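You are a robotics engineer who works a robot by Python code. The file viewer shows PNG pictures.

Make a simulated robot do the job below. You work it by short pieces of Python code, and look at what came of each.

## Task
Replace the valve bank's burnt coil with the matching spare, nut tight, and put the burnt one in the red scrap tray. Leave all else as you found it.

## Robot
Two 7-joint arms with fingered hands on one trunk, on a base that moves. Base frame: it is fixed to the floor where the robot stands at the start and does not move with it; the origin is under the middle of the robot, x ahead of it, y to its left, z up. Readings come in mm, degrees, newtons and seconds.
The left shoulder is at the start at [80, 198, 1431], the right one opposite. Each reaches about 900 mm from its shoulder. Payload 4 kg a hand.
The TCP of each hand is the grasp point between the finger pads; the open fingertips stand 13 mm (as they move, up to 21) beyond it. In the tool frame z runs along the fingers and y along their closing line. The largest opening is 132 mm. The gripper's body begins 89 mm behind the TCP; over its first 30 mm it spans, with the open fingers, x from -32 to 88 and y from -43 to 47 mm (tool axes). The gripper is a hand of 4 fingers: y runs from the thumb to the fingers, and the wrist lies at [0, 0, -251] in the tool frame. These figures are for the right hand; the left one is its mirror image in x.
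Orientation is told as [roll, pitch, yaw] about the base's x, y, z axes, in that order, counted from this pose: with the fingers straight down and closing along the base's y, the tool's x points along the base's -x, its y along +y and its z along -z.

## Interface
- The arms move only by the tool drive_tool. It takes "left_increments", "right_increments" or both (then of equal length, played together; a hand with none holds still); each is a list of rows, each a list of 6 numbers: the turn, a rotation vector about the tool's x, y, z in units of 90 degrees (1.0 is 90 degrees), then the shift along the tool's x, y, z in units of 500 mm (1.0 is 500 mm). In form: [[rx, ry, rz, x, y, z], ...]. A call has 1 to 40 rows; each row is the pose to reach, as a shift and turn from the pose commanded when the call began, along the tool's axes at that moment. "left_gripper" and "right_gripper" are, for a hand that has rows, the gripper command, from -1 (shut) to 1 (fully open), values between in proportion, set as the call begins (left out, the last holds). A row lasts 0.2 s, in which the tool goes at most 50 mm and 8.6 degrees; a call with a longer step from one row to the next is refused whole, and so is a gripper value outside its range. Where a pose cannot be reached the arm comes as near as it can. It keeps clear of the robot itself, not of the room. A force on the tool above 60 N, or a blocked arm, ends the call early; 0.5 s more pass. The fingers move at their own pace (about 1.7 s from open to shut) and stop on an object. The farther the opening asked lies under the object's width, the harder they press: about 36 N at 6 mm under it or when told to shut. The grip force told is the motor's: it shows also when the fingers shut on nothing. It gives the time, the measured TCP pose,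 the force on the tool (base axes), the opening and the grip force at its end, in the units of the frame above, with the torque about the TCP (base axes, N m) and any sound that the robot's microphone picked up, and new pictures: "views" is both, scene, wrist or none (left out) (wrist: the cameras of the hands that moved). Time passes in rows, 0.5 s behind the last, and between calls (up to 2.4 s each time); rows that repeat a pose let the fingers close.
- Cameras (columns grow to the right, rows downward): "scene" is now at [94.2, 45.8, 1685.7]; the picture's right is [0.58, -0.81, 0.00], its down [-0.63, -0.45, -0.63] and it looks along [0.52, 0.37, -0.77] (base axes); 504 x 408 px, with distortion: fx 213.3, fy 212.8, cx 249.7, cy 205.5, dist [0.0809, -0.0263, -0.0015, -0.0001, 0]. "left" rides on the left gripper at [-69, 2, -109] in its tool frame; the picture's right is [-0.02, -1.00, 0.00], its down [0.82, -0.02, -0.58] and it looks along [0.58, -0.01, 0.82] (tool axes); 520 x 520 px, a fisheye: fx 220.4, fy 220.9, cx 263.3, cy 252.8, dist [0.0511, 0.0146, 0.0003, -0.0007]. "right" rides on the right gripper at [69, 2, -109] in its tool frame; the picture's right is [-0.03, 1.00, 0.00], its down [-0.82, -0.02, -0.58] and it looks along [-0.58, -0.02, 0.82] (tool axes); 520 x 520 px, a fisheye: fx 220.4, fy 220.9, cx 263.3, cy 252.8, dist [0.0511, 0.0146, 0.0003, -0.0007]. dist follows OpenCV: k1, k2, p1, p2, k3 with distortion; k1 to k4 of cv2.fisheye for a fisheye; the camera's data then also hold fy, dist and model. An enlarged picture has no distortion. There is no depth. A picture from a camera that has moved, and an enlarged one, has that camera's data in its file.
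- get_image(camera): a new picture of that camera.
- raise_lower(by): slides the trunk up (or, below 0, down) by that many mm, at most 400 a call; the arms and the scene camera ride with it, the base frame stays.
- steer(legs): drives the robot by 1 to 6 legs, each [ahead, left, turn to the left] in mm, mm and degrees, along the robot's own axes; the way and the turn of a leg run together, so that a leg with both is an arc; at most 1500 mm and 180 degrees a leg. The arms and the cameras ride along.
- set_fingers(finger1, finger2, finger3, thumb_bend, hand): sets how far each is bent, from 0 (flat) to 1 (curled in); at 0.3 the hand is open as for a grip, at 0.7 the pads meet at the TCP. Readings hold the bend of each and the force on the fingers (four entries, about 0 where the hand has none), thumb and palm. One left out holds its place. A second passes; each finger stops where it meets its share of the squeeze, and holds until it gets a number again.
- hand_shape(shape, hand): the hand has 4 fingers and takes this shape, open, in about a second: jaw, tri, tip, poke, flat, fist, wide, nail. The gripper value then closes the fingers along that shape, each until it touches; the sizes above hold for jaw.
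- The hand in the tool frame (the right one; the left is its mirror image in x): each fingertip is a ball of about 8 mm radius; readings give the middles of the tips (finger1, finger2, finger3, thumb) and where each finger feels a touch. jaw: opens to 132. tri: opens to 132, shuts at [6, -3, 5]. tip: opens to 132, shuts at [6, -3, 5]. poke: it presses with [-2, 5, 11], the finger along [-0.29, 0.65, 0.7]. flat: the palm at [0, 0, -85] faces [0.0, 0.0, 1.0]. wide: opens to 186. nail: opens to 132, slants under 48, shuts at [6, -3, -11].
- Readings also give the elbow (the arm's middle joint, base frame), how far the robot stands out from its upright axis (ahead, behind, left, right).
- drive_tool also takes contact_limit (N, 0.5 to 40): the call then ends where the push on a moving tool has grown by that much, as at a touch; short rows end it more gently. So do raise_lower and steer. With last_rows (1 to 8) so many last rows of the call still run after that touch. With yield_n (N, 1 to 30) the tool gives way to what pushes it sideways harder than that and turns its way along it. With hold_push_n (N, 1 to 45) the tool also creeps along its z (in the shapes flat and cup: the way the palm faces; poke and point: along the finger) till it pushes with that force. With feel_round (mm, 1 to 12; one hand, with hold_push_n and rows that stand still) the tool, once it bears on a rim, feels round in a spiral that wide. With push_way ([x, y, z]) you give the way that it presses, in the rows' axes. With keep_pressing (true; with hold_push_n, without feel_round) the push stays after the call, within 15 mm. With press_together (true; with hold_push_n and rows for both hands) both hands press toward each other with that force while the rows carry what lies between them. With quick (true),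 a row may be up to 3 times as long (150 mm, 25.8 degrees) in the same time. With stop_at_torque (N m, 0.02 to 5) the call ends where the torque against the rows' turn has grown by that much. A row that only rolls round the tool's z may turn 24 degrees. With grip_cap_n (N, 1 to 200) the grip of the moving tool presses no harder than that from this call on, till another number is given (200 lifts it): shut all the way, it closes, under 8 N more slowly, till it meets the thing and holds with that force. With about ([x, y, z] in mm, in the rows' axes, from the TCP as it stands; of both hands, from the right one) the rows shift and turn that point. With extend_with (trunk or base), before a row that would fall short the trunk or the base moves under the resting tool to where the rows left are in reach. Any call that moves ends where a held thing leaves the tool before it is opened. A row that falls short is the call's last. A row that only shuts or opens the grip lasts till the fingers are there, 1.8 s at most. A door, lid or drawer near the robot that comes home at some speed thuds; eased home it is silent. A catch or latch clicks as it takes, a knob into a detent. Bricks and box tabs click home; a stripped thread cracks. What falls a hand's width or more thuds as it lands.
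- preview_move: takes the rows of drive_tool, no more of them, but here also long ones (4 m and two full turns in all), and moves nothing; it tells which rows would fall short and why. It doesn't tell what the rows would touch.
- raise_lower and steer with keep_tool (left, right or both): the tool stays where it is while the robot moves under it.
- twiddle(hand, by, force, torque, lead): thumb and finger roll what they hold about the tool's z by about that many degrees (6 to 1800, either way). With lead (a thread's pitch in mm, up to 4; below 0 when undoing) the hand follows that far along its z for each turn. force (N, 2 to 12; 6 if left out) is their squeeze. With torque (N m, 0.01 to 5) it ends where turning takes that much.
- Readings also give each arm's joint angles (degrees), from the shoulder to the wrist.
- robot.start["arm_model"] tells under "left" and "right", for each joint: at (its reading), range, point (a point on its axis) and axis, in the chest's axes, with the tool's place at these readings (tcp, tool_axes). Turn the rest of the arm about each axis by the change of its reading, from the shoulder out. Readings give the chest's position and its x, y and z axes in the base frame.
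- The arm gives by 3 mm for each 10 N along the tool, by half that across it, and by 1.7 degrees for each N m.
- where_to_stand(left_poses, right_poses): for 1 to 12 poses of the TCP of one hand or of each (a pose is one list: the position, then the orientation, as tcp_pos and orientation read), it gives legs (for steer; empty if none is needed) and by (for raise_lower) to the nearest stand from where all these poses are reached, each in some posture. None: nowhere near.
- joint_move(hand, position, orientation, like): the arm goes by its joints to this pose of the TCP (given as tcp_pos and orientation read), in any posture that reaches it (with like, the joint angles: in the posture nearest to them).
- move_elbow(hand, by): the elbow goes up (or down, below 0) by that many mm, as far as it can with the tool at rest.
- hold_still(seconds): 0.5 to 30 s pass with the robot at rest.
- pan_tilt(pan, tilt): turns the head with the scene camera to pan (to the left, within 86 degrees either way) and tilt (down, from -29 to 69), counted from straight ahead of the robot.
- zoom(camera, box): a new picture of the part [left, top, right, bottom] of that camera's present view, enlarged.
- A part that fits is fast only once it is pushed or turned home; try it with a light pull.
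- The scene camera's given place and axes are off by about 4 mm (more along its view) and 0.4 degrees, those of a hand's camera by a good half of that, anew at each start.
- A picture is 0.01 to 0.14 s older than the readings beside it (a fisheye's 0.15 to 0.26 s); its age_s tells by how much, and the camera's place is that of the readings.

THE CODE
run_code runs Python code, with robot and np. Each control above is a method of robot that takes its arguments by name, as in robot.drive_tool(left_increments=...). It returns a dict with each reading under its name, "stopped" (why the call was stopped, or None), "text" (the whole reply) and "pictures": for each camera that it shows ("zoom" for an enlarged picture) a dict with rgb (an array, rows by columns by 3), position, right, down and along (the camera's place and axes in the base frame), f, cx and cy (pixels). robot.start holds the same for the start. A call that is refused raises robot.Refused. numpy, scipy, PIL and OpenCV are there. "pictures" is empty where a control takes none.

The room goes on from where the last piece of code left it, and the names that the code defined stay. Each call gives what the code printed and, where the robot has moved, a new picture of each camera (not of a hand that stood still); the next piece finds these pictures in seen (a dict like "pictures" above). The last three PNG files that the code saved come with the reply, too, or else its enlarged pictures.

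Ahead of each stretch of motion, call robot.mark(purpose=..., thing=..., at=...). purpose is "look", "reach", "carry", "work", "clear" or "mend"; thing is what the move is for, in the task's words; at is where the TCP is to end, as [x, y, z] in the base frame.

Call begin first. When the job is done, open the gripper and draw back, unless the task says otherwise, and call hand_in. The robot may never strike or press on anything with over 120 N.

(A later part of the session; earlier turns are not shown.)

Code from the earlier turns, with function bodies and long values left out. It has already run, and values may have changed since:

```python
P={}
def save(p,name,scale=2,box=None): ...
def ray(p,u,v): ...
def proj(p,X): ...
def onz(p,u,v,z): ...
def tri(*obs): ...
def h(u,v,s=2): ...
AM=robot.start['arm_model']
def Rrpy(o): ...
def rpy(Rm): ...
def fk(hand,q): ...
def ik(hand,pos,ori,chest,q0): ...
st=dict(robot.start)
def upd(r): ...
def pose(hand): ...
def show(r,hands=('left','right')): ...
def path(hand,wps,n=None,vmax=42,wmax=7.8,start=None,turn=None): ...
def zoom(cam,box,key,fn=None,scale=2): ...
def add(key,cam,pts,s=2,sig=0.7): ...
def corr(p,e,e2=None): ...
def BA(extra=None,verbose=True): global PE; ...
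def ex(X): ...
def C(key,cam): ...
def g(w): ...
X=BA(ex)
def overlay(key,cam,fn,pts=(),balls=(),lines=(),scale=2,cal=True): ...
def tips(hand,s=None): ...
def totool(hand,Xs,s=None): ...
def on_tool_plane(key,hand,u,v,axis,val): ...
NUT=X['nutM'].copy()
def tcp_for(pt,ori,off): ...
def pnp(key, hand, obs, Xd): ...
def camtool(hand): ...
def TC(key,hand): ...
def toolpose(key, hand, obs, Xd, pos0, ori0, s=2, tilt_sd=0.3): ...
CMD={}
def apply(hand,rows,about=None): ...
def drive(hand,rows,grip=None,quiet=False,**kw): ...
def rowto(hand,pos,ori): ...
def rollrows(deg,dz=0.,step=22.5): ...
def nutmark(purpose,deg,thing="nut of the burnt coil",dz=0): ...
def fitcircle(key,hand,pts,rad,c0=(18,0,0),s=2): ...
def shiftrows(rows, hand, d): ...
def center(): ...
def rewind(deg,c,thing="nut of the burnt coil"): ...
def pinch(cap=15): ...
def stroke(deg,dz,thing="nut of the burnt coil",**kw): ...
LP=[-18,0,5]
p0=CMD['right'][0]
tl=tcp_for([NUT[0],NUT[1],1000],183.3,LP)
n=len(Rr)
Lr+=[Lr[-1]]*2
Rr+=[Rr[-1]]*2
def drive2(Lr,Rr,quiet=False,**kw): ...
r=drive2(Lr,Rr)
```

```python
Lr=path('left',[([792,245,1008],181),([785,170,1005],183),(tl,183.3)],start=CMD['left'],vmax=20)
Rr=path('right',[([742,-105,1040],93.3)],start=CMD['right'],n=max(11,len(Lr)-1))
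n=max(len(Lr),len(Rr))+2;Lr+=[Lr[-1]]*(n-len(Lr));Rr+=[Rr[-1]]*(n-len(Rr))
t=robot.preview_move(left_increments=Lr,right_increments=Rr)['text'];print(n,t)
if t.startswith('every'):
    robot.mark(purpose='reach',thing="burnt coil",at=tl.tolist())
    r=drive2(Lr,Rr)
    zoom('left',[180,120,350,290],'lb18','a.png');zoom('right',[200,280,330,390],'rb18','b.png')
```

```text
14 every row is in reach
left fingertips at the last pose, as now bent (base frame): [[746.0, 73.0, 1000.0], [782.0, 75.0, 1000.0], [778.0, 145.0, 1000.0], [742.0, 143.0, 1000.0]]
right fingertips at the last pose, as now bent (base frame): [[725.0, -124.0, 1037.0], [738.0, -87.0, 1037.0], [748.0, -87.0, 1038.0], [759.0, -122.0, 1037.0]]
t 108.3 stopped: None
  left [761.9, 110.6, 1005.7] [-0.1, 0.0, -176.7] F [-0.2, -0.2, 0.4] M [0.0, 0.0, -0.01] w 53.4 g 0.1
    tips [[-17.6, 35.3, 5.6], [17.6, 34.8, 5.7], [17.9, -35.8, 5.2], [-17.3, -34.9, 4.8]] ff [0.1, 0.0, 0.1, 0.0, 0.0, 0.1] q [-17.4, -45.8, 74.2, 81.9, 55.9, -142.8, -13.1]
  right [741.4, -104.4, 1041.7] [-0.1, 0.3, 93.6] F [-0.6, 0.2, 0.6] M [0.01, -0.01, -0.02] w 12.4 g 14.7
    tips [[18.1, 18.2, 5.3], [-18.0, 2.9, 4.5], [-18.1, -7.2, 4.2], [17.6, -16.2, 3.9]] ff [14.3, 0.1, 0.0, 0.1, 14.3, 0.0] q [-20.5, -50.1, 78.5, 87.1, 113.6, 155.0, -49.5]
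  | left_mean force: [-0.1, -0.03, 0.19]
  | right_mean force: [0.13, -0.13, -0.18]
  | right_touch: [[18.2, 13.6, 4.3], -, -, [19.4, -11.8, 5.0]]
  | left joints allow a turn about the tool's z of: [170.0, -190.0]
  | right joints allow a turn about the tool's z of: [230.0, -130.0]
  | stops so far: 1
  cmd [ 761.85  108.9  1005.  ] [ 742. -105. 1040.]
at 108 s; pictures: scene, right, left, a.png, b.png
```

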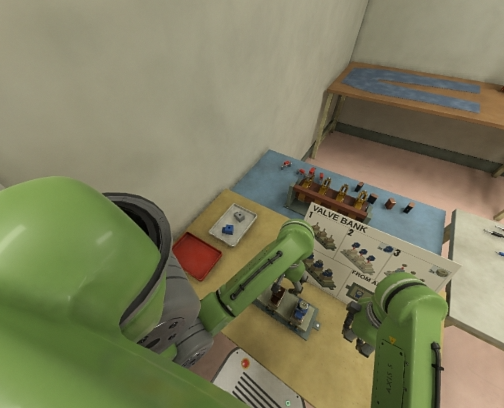

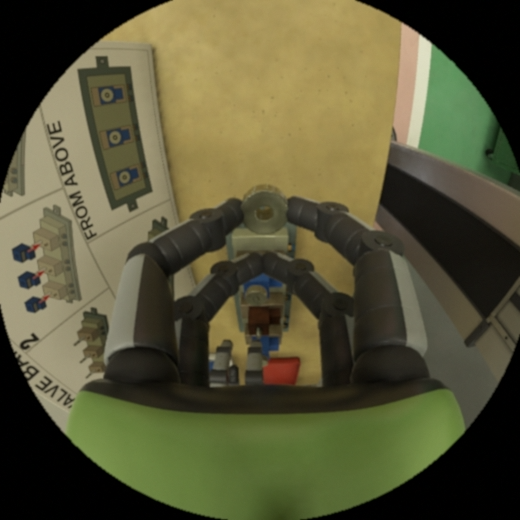

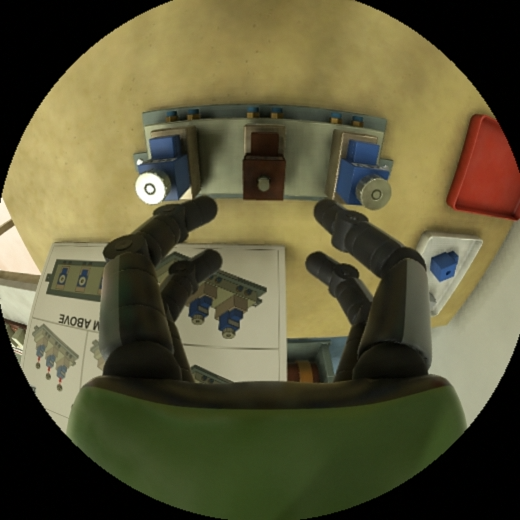

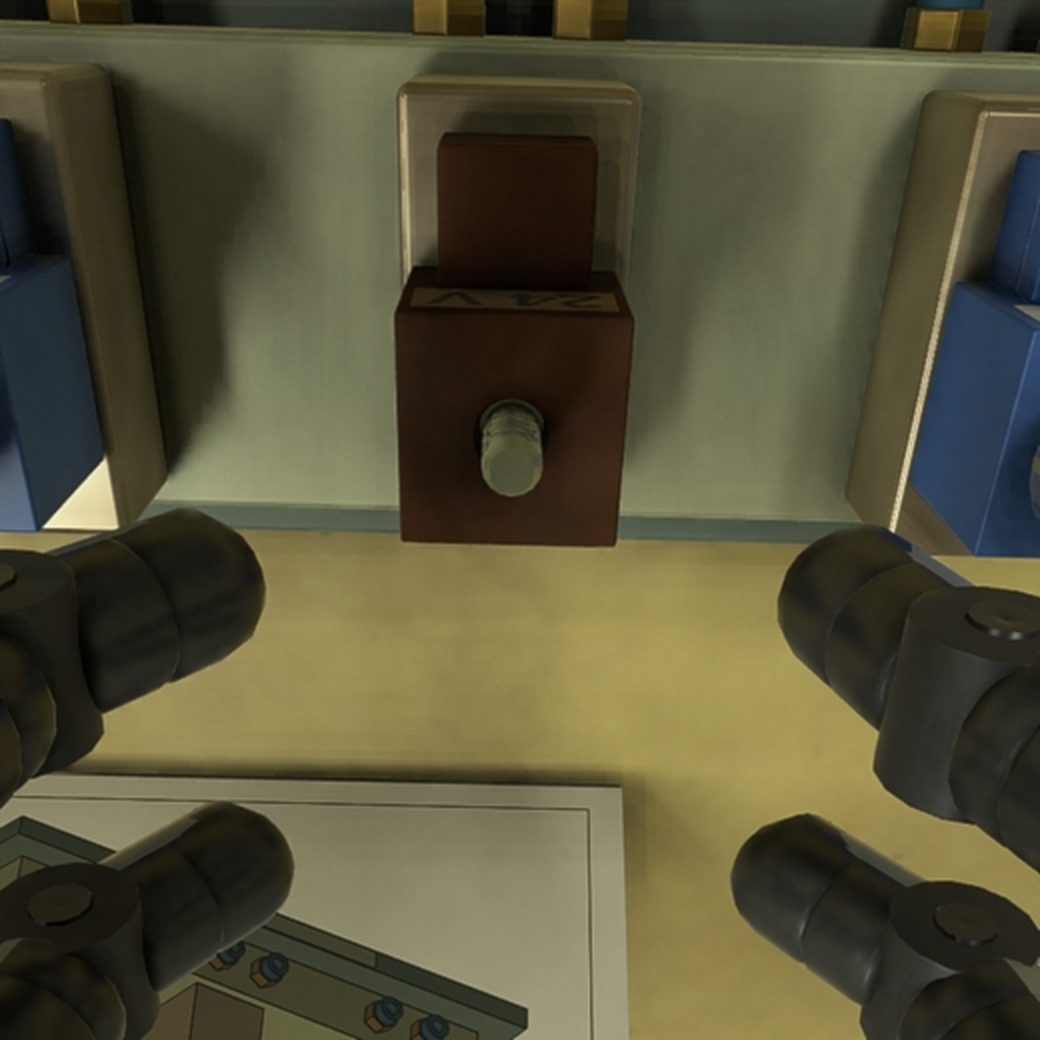

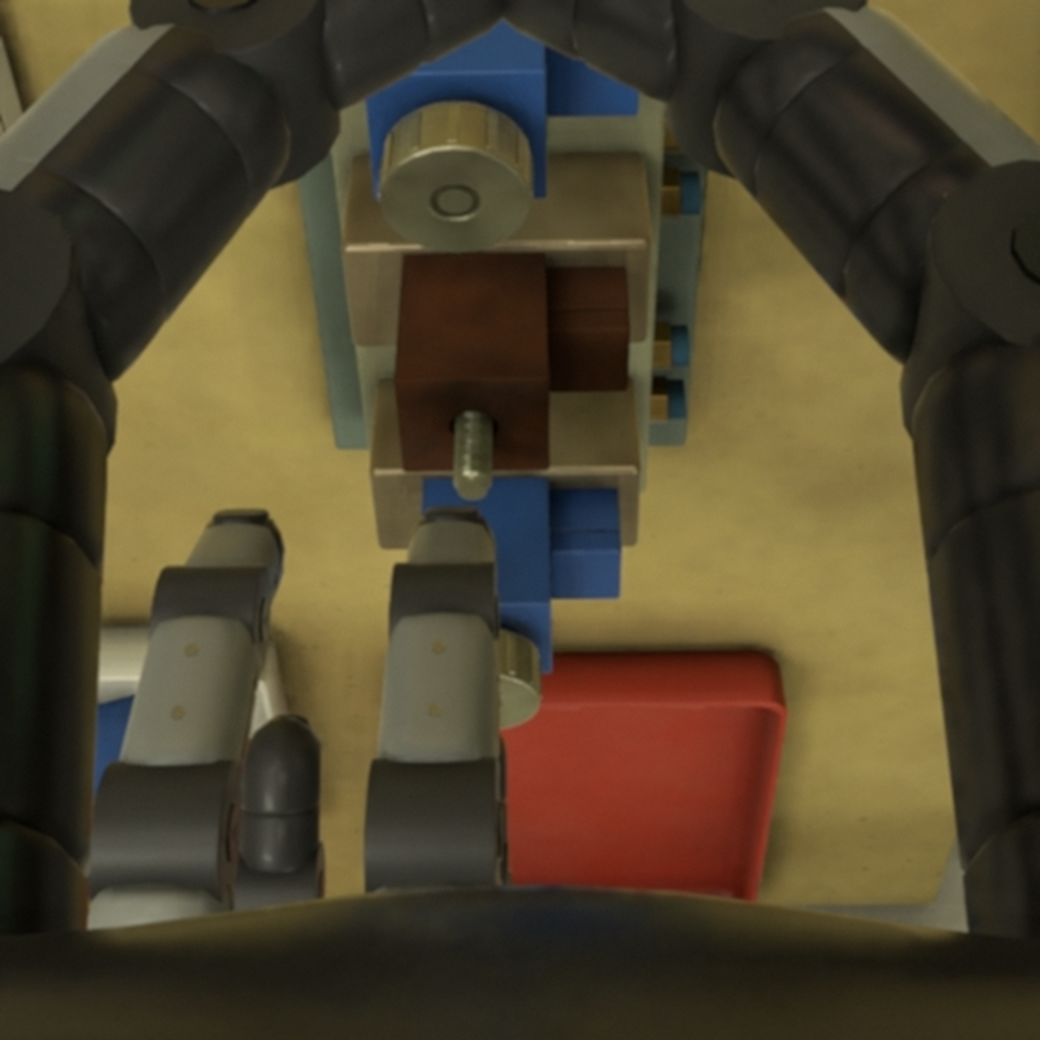

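```python
o18=dict(TFR=(396,311),TFL=(633,318),TBR=(402,541),TBL=(615,547),BFR=(413,267),BFL=(613,272),CFR=(438,143),CFL=(597,147),kFR=(402,92),kFL=(635,98),nutM=(511,472),card=(621,787))
pp,Rm,res=toolpose('lb18','left',o18,X,CMD['left'][0],[0,0,183.3]);print(pp,rpy(Rm),res,(NUT-pp)@Rm)
def overlayT(key,hand,fn,pts=(),balls=(),lines=()):
    P['_t']=TC(key,hand);overlay('_t',hand,fn,pts,balls,lines,cal=False)
overlayT('lb18','left','a.png',pts=[(v-pp)@Rm for v in X.values()],balls=[(np.array([x,y,5.]),8) for x in(-18,18) for y in(-35,35)])
zoom('scene',[195,195,265,255],'st18','b.png');zoom('left',[415,225,485,305],'lt18','c.png');
```

```text
[ 764.93  109.21 1005.36] [  -0.15   -0.03 -176.94] 1.4292348829873731 [-21.08   0.33  39.71]
at 108 s; pictures: a.png, b.png, c.png
```

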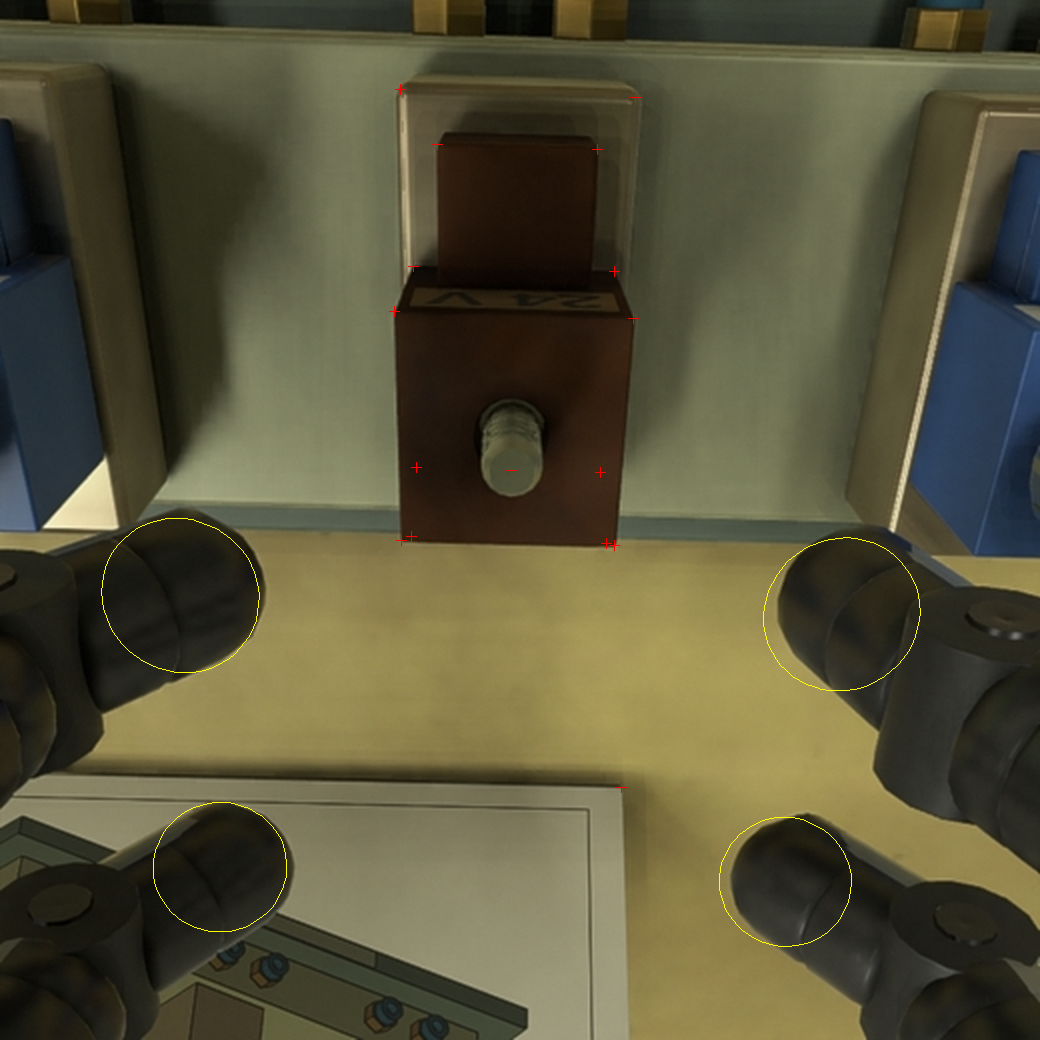

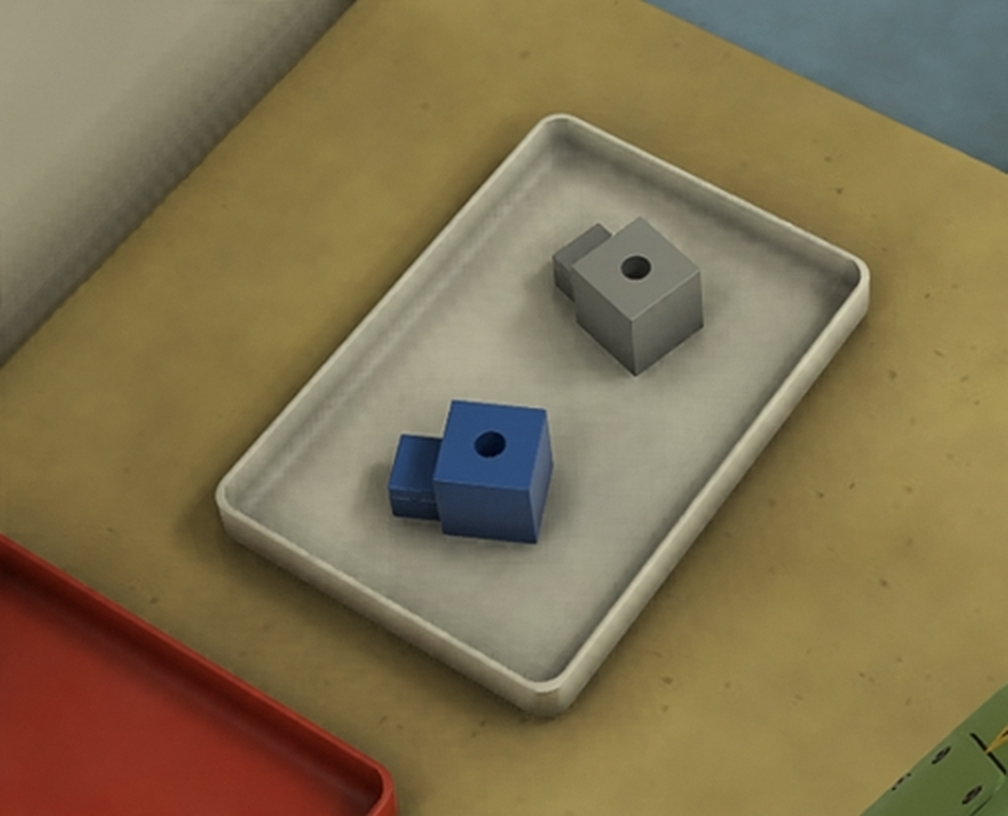

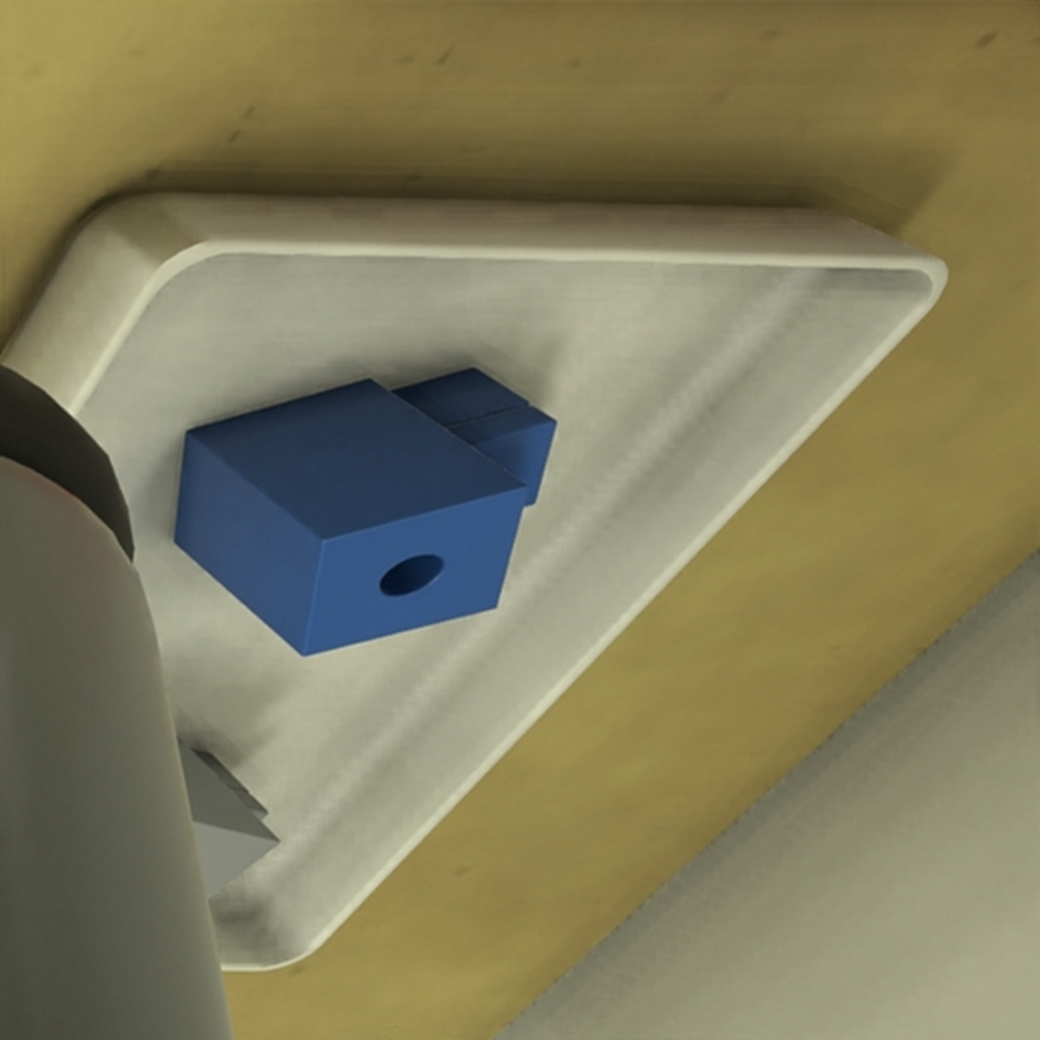

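```python
CMD['left']=(pp.copy(),Rm.copy())
tg=tcp_for([NUT[0]-0.5,NUT[1]-0.7,936],183.3,LP)
robot.mark(purpose='reach',thing="burnt coil",at=tg.tolist())
r=drive('left',path('left',[(tg+[0,0,35],183.3),(tg,183.3)],start=CMD['left'],vmax=16),quiet=True);print(r['stopped'],r['left_wrist_force'])
if not r['stopped']:
    r=drive('left',[[0.]*6]*8,grip=-1,grip_cap_n=20)
zoom('left',[170,110,360,300],'lb19','a.png');zoom('right',[225,280,305,360],'rb19','b.png');
```

```text
None [0.1, 0.2, 0.2]
t 112.5 stopped: None
  left [759.6, 107.7, 940.3] [0.2, 0.3, -176.7] F [-0.4, 0.0, -0.5] M [0.0, -0.04, -0.02] w 20.6 g 19.9
    tips [[-18.3, 20.1, 4.2], [18.4, 5.2, 3.5], [18.4, -4.4, 4.0], [-18.2, -21.6, 4.1]] ff [17.4, 0.1, 0.0, 0.0, 17.6, 0.0] q [-17.7, -40.8, 60.5, 83.7, 46.8, -129.5, -22.1]
  | left_mean force: [-0.3, 0.05, 0.17]
  | left_touch: [[-18.0, 15.6, 3.3], -, -, [-17.7, -17.6, 3.6]]
  | right_mean force: [0.01, -0.07, -0.53]
  | right_touch: [[16.4, 14.5, 4.6], -, -, [18.8, -11.4, 5.4]]
  | left joints allow a turn about the tool's z of: [160.0, -200.0]
  | stops so far: 1
  cmd [761.35 108.2  941.  ] [   0.     0.  -176.7]
at 113 s; pictures: scene, left, a.png, b.png
```

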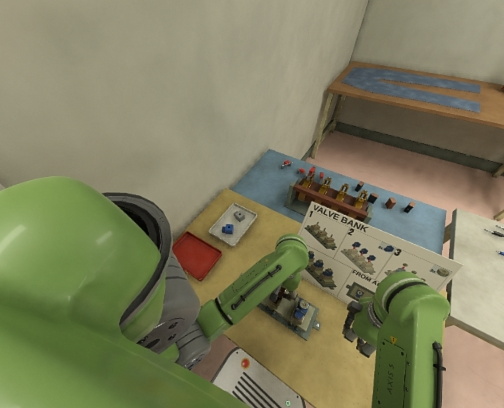

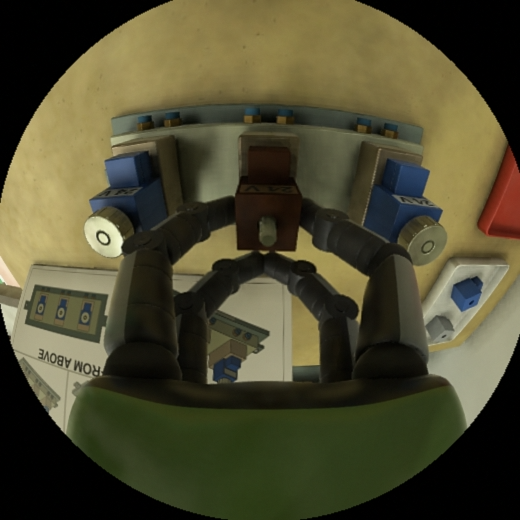

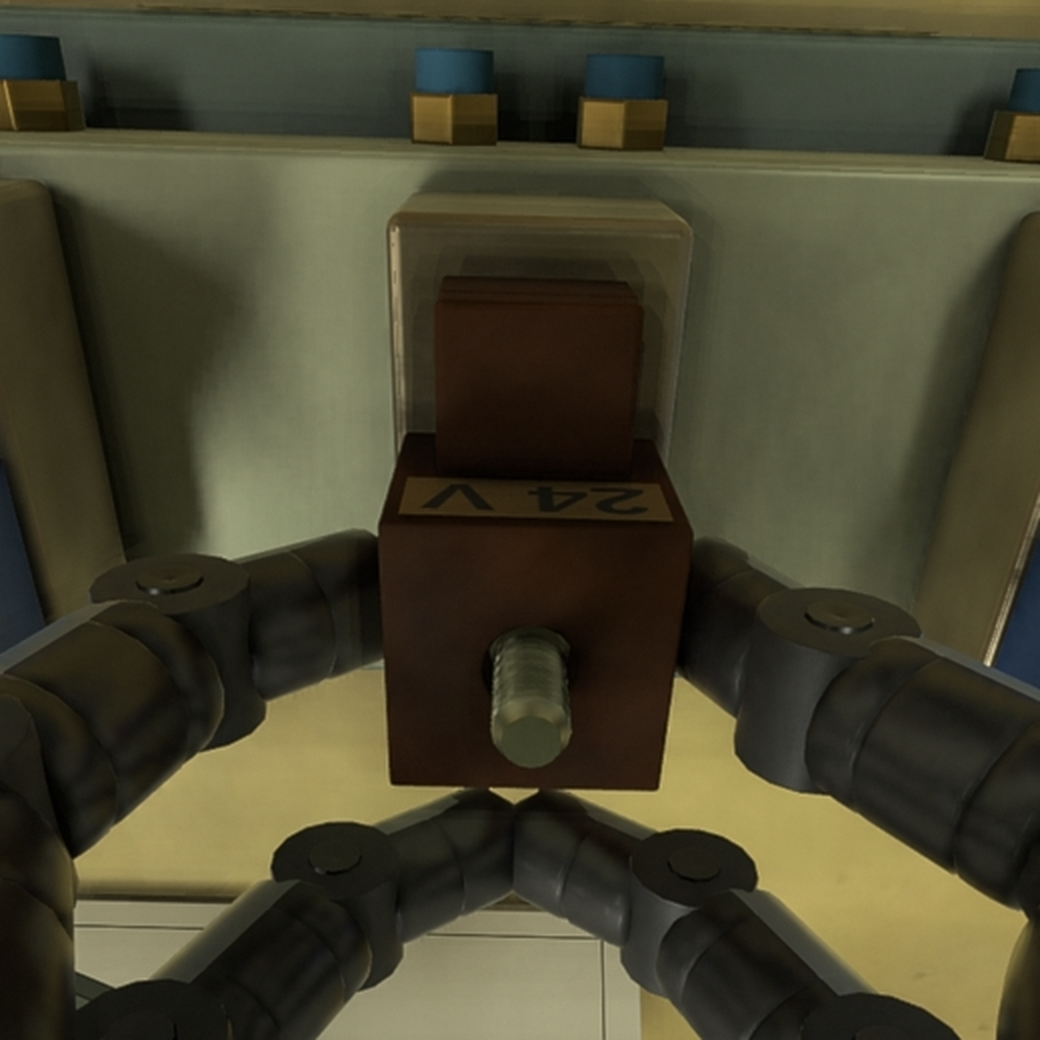

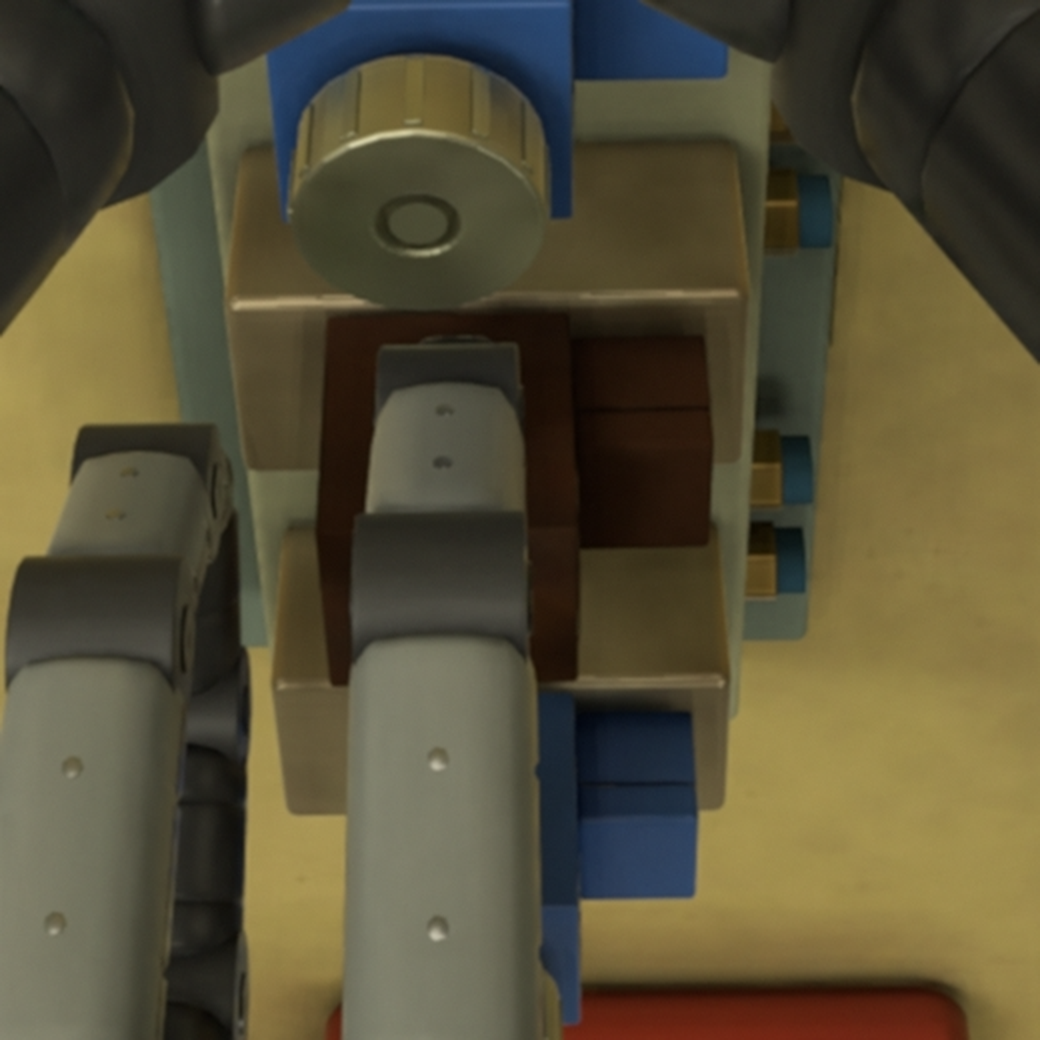

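```python
SEAT=dict(cmd=(CMD['left'][0].copy(),CMD['left'][1].copy()),st=dict(st))
robot.mark(purpose='work',thing="burnt coil",at=(CMD['left'][0]+[0,0,58]).tolist())
rows=[[0,0,0,0,0,-d/500] for d in (2,6,11,16,21,26,31,36,41,46,51,55,58,58)]
r=drive('left',rows,contact_limit=18)
zoom('left',[170,110,360,300],'lb20','a.png');zoom('right',[220,285,310,375],'rb20','b.png');
```

```text
t 115.8 stopped: None
  left [758.1, 106.6, 999.7] [0.3, 0.4, -176.7] F [-0.8, -0.1, -1.8] M [0.03, 0.0, 0.0] w 20.5 g 20.6
    tips [[-18.3, 20.1, 4.2], [18.4, 5.2, 3.5], [18.4, -4.4, 4.0], [-18.2, -21.6, 4.1]] ff [17.8, 0.0, 0.0, 0.1, 17.8, 0.0] q [-17.8, -46.6, 73.5, 83.1, 55.1, -141.3, -13.7]
  | left_touch: [[-18.2, 14.9, 3.5], -, -, [-17.7, -16.7, 3.7]]
  | right_touch: [[18.5, 13.7, 5.2], -, -, [19.5, -11.0, 4.6]]
  | left joints allow a turn about the tool's z of: [170.0, -190.0]
  | stops so far: 1
  cmd [761.35 108.2  999.  ] [   0.     0.  -176.7]
at 116 s; pictures: scene, left, a.png, b.png
```

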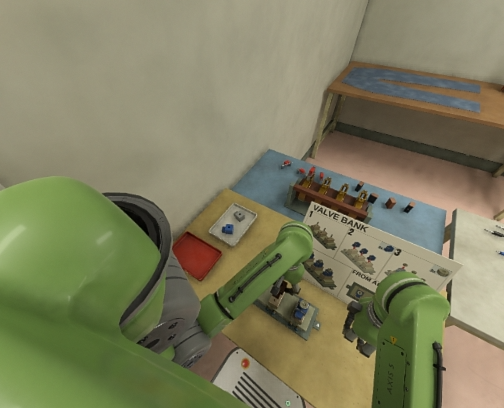

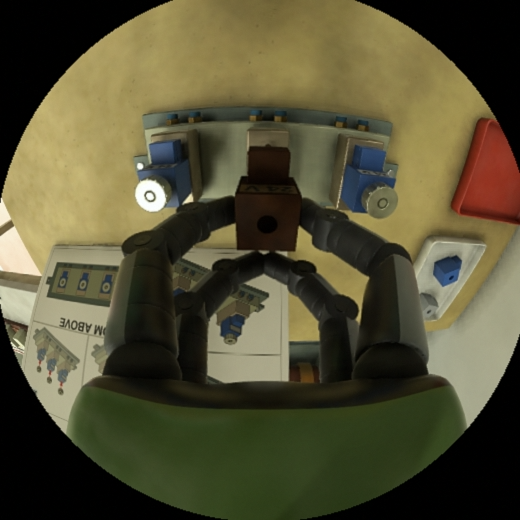

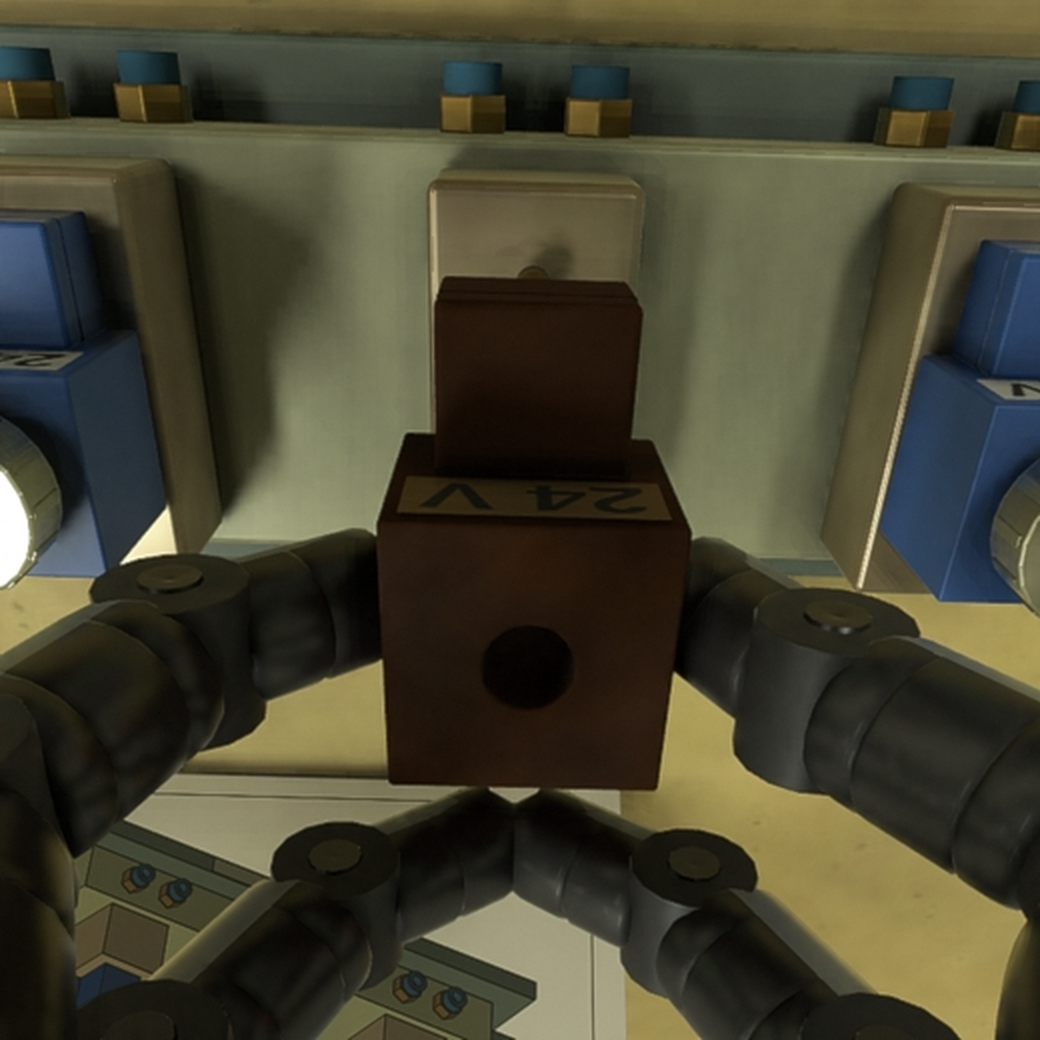

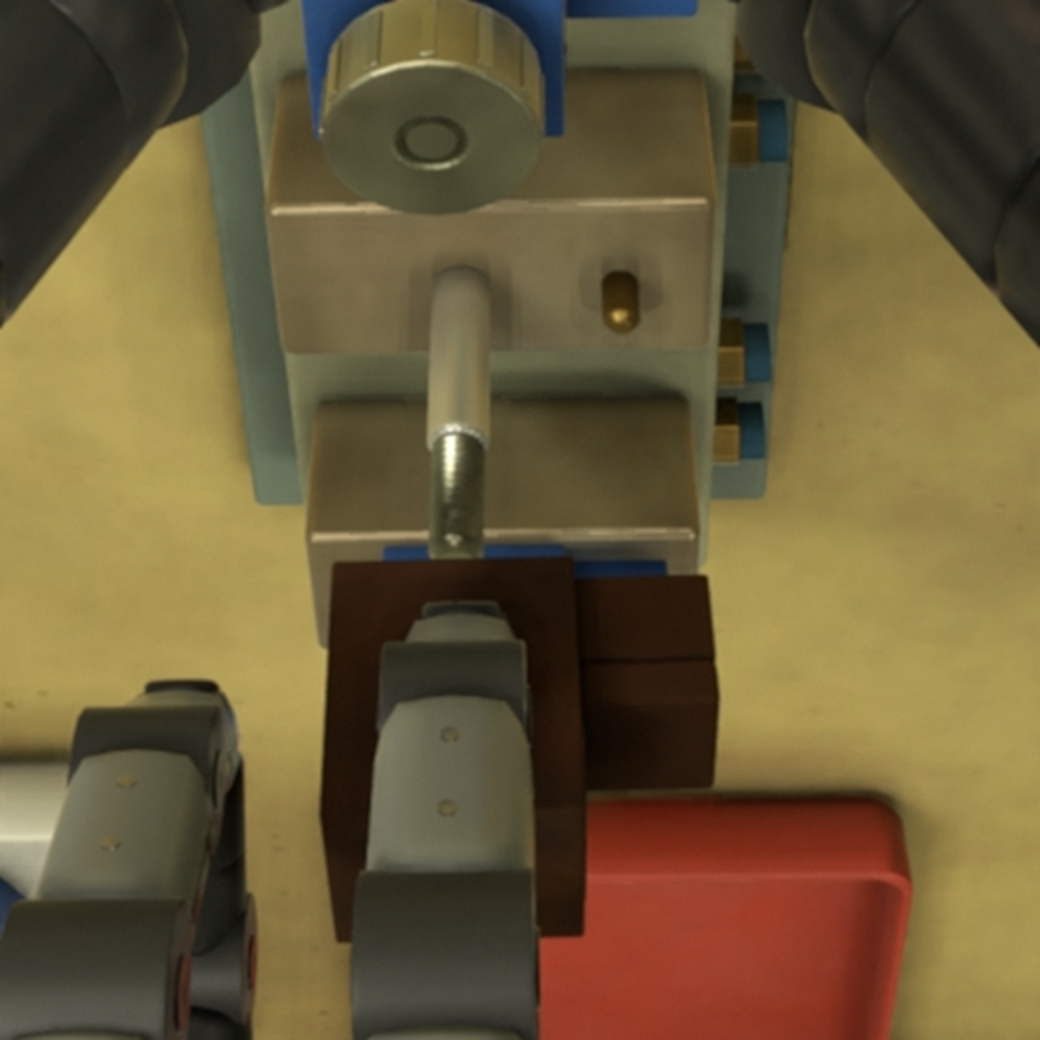

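```python
S18=C('st18','scene');L18=C('lt18','left');T0=C('tray0','scene')
sp={}
for n,a,b in [('A',(453,401),(496,607)),('B',(547,408),(304,656)),('C',(534,486),(322,540)),('D',(434,480),(525,487)),('hole',(490,444),(412,574)),('Db',(443,536),(371,379)),('Cb',(536,541),(188,432))]:
    sp[n],e=tri((S18,*h(*a)),(L18,*h(*b)));print(n,sp[n],e)
print('3 views',tri((S18,*h(490,444)),(L18,*h(412,574)),(T0,329,151)))
d=(sp['A']+sp['D']-sp['B']-sp['C']);print('connector dir',np.degrees(np.arctan2(d[1],d[0])))
L2=C('l2','left')
red=[tri((L2,*a),(T0,*b)) for a,b in [((357,73),(234,358)),((485,108),(41,262)),((466,201),(127,172)),((341,190),(311,256))]]
for x in red: print(x)
tr=tcp_for([692,440,876],160,LP)
rows=path('left',[([775,150,1015],183),([790,250,1012],178),([740,390,965],165),(tr+[0,0,18],160)],start=CMD['left'],vmax=36)
print(len(rows),robot.preview_move(left_increments=rows)['text'])
```

```text
A [872.65 452.7  890.53] [1.3, 1.3]
B [888.36 425.88 890.08] [1.6, 1.6]
C [861.19 410.17 890.49] [2.3, 2.3]
D [845.47 438.   890.29] [1.1, 1.1]
hole [866.62 432.08 890.25] [1.3, 1.3]
Db [844.42 437.16 858.19] [0.9, 0.9]
Cb [860.8  411.3  857.01] [1.5, 1.5]
3 views (array([866.55, 431.51, 891.69]), [0.9, 2.0, 1.4])
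connector dir 119.90082437182106
(array([629.68, 376.75, 873.05]), [0.5, 0.5])
(array([615.94, 569.38, 875.15]), [2.6, 2.6])
(array([742.64, 571.82, 888.43]), [1.7, 1.7])
(array([763.  , 383.69, 872.19]), [1.1, 1.1])
13 every row is in reach
left fingertips at the last pose, as now bent (base frame): [[681.0, 420.0, 894.0], [720.0, 422.0, 894.0], [723.0, 432.0, 894.0], [695.0, 460.0, 893.0]]
at 116 s; pictures: scene
```

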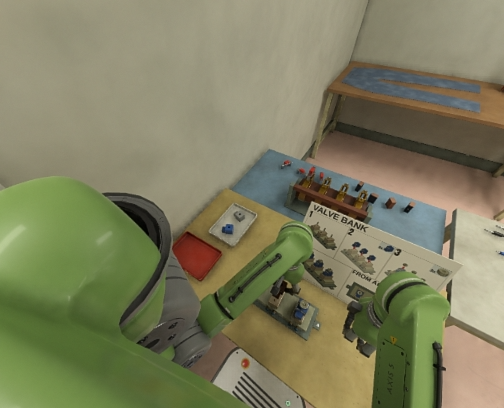

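```python
tr=tcp_for([692,450,876],160,LP)
rows=path('left',[([766,120,1011],183.3),([790,245,1016],178),([745,390,970],165),(tr+[0,0,12],160)],start=CMD['left'],vmax=36)
t=robot.preview_move(left_increments=rows)['text'];print(len(rows),t)
if t.startswith('every'):
    robot.mark(purpose='carry',thing="burnt coil",at=tr.tolist())
    r=drive('left',rows)
    if not r['stopped']:
        r=drive('left',[[0,0,0,0,0,d/500] for d in (4,8,11,13,15,17,19)],contact_limit=3)
zoom('left',[170,110,360,300],'lb21','a.png');zoom('left',[215,295,335,385],'ls21','b.png');
```

```text
13 every row is in reach
left fingertips at the last pose, as now bent (base frame): [[681.0, 430.0, 888.0], [720.0, 432.0, 888.0], [723.0, 442.0, 888.0], [695.0, 470.0, 887.0]]
t 119.2 stopped: None
  left [702.3, 443.1, 890.5] [0.4, 0.0, 160.4] F [0.0, -0.2, -1.2] M [-0.01, -0.04, -0.04] w 20.5 g 20.0
    tips [[-18.3, 20.1, 4.2], [18.4, 5.2, 3.5], [18.4, -4.4, 4.0], [-18.2, -21.6, 4.1]] ff [17.8, 0.0, 0.1, 0.1, 17.9, 0.0] q [48.9, -19.3, 34.6, 85.9, 45.1, -126.7, -113.3]
  | left_touch: [[-18.8, 14.9, 4.1], -, -, [-18.4, -16.6, 4.4]]
  | right_touch: [[18.1, 13.4, 4.9], -, -, [19.6, -10.7, 5.1]]
  | left joints allow a turn about the tool's z of: [60.0, -290.0]
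  | stops so far: 1
  cmd [708.91 443.84 893.  ] [  0.   0. 160.]
t 121.1 stopped: stopped in row 7 (left hand): the force on the tool changed by as much as was asked; the commanded pose now lies on the row's line, as far along as the tool got
  left [704.2, 442.3, 878.0] [0.1, -0.2, 160.4] F [0.0, -0.5, 0.3] M [0.01, -0.01, -0.01] w 20.5 g 19.7
    tips [[-18.3, 20.1, 4.2], [18.4, 5.2, 3.5], [18.4, -4.4, 4.0], [-18.3, -21.1, 4.4]] ff [18.1, 0.0, 0.0, 0.1, 18.0, 0.1] q [48.6, -18.5, 32.6, 85.0, 42.8, -123.2, -115.2]
  | left_touch: [[-18.2, 15.5, 4.7], -, -, [-18.1, -17.1, 4.3]]
  | right_touch: [[17.9, 13.2, 5.1], -, -, [19.2, -10.9, 4.9]]
  | left joints allow a turn about the tool's z of: [60.0, -300.0]
  | stops so far: 1
  | stopped in row 7 (left hand): the force on the tool changed by as much as was asked; the commanded pose now lies on the row's line, as far along as the tool got
  cmd [708.91 443.84 874.  ] [  0.   0. 160.]
at 121 s; pictures: scene, left, a.png, b.png
```

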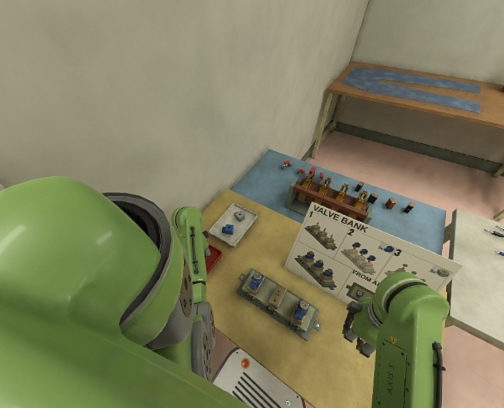

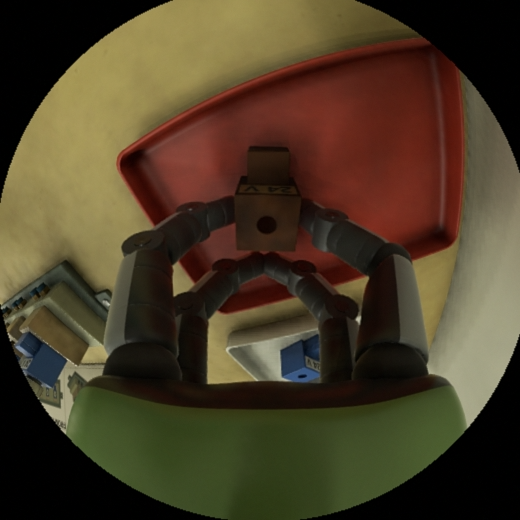

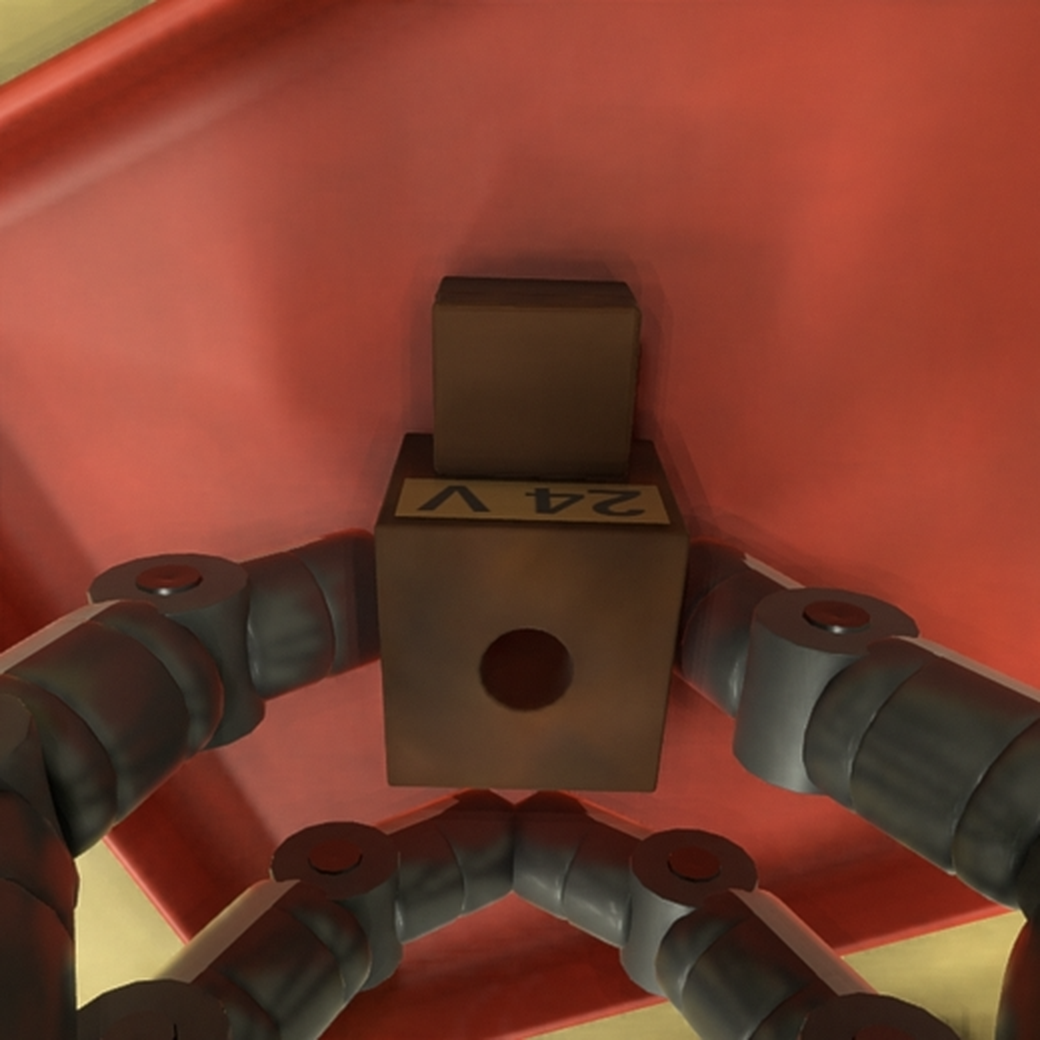

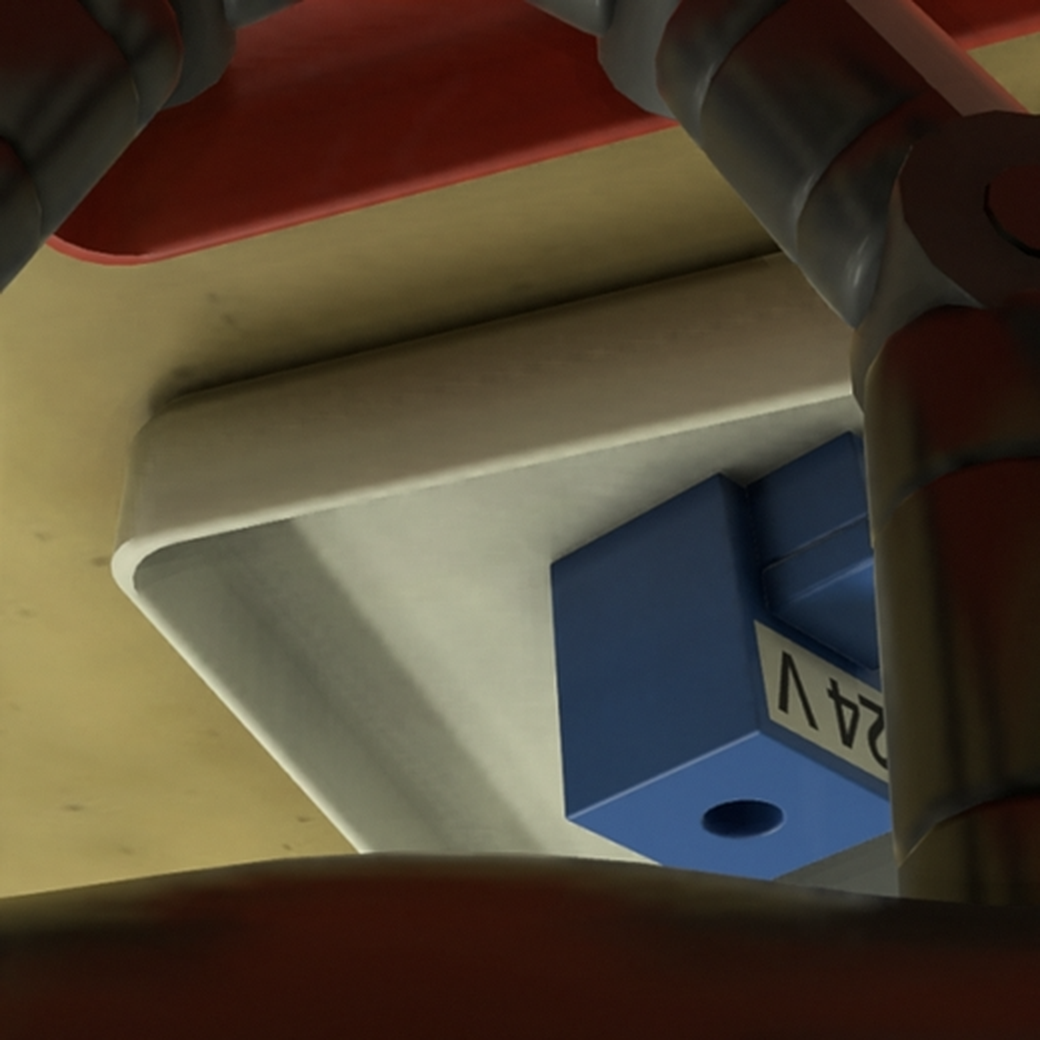

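```python
CMD['left']=(np.array([708.9,443.8,879.]),CMD['left'][1])
SP=np.array([866.6,431.8,890.3])
p0=CMD['left'][0];hv=tcp_for([SP[0],SP[1],922],120,LP)
robot.mark(purpose='clear',thing="burnt coil",at=(p0+[0,0,45]).tolist())
rows=[[0.]*6]*4+path('left',[(p0+[0,0,22],160),(p0+[25,-3,52],153),(hv+[-35,8,10],125),(hv,120)],start=CMD['left'],vmax=30)
rows+=[rows[-1]]*2
t=robot.preview_move(left_increments=rows)['text'];print(len(rows),t)
if t.startswith('every'):
    robot.mark(purpose='reach',thing="matching spare (blue 24 V coil), after letting go of the burnt one",at=hv.tolist())
    r=drive('left',rows,grip=g(54))
zoom('left',[180,120,350,290],'lb22','a.png');
```

```text
16 every row is in reach
left fingertips at the last pose, as now bent (base frame): [[845.0, 422.0, 922.0], [876.0, 398.0, 923.0], [885.0, 403.0, 923.0], [880.0, 442.0, 922.0]]
t 125.4 stopped: None
  left [872.2, 416.6, 926.1] [0.1, 0.2, 120.2] F [-0.2, 0.6, 0.2] M [-0.02, -0.02, 0.0] w 54.3 g 0.1
    tips [[-18.2, 35.2, 5.0], [17.7, 34.4, 4.4], [18.0, -34.7, 5.1], [-17.9, -35.3, 5.6]] ff [0.1, 0.1, 0.0, 0.0, 0.0, 0.1] q [29.9, 4.1, 30.8, 67.9, 46.5, -128.9, -133.3]
  | left_mean force: [-0.06, -0.03, -0.14]
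  | right_mean force: [0.45, -0.14, -0.28]
  | right_touch: [[17.9, 12.7, 4.8], -, -, [18.8, -11.8, 4.6]]
  | left joints allow a turn about the tool's z of: [40.0, -320.0]
  | stops so far: 1
  cmd [875.6  416.21 927.  ] [  0.   0. 120.]
at 125 s; pictures: scene, left, a.png
```

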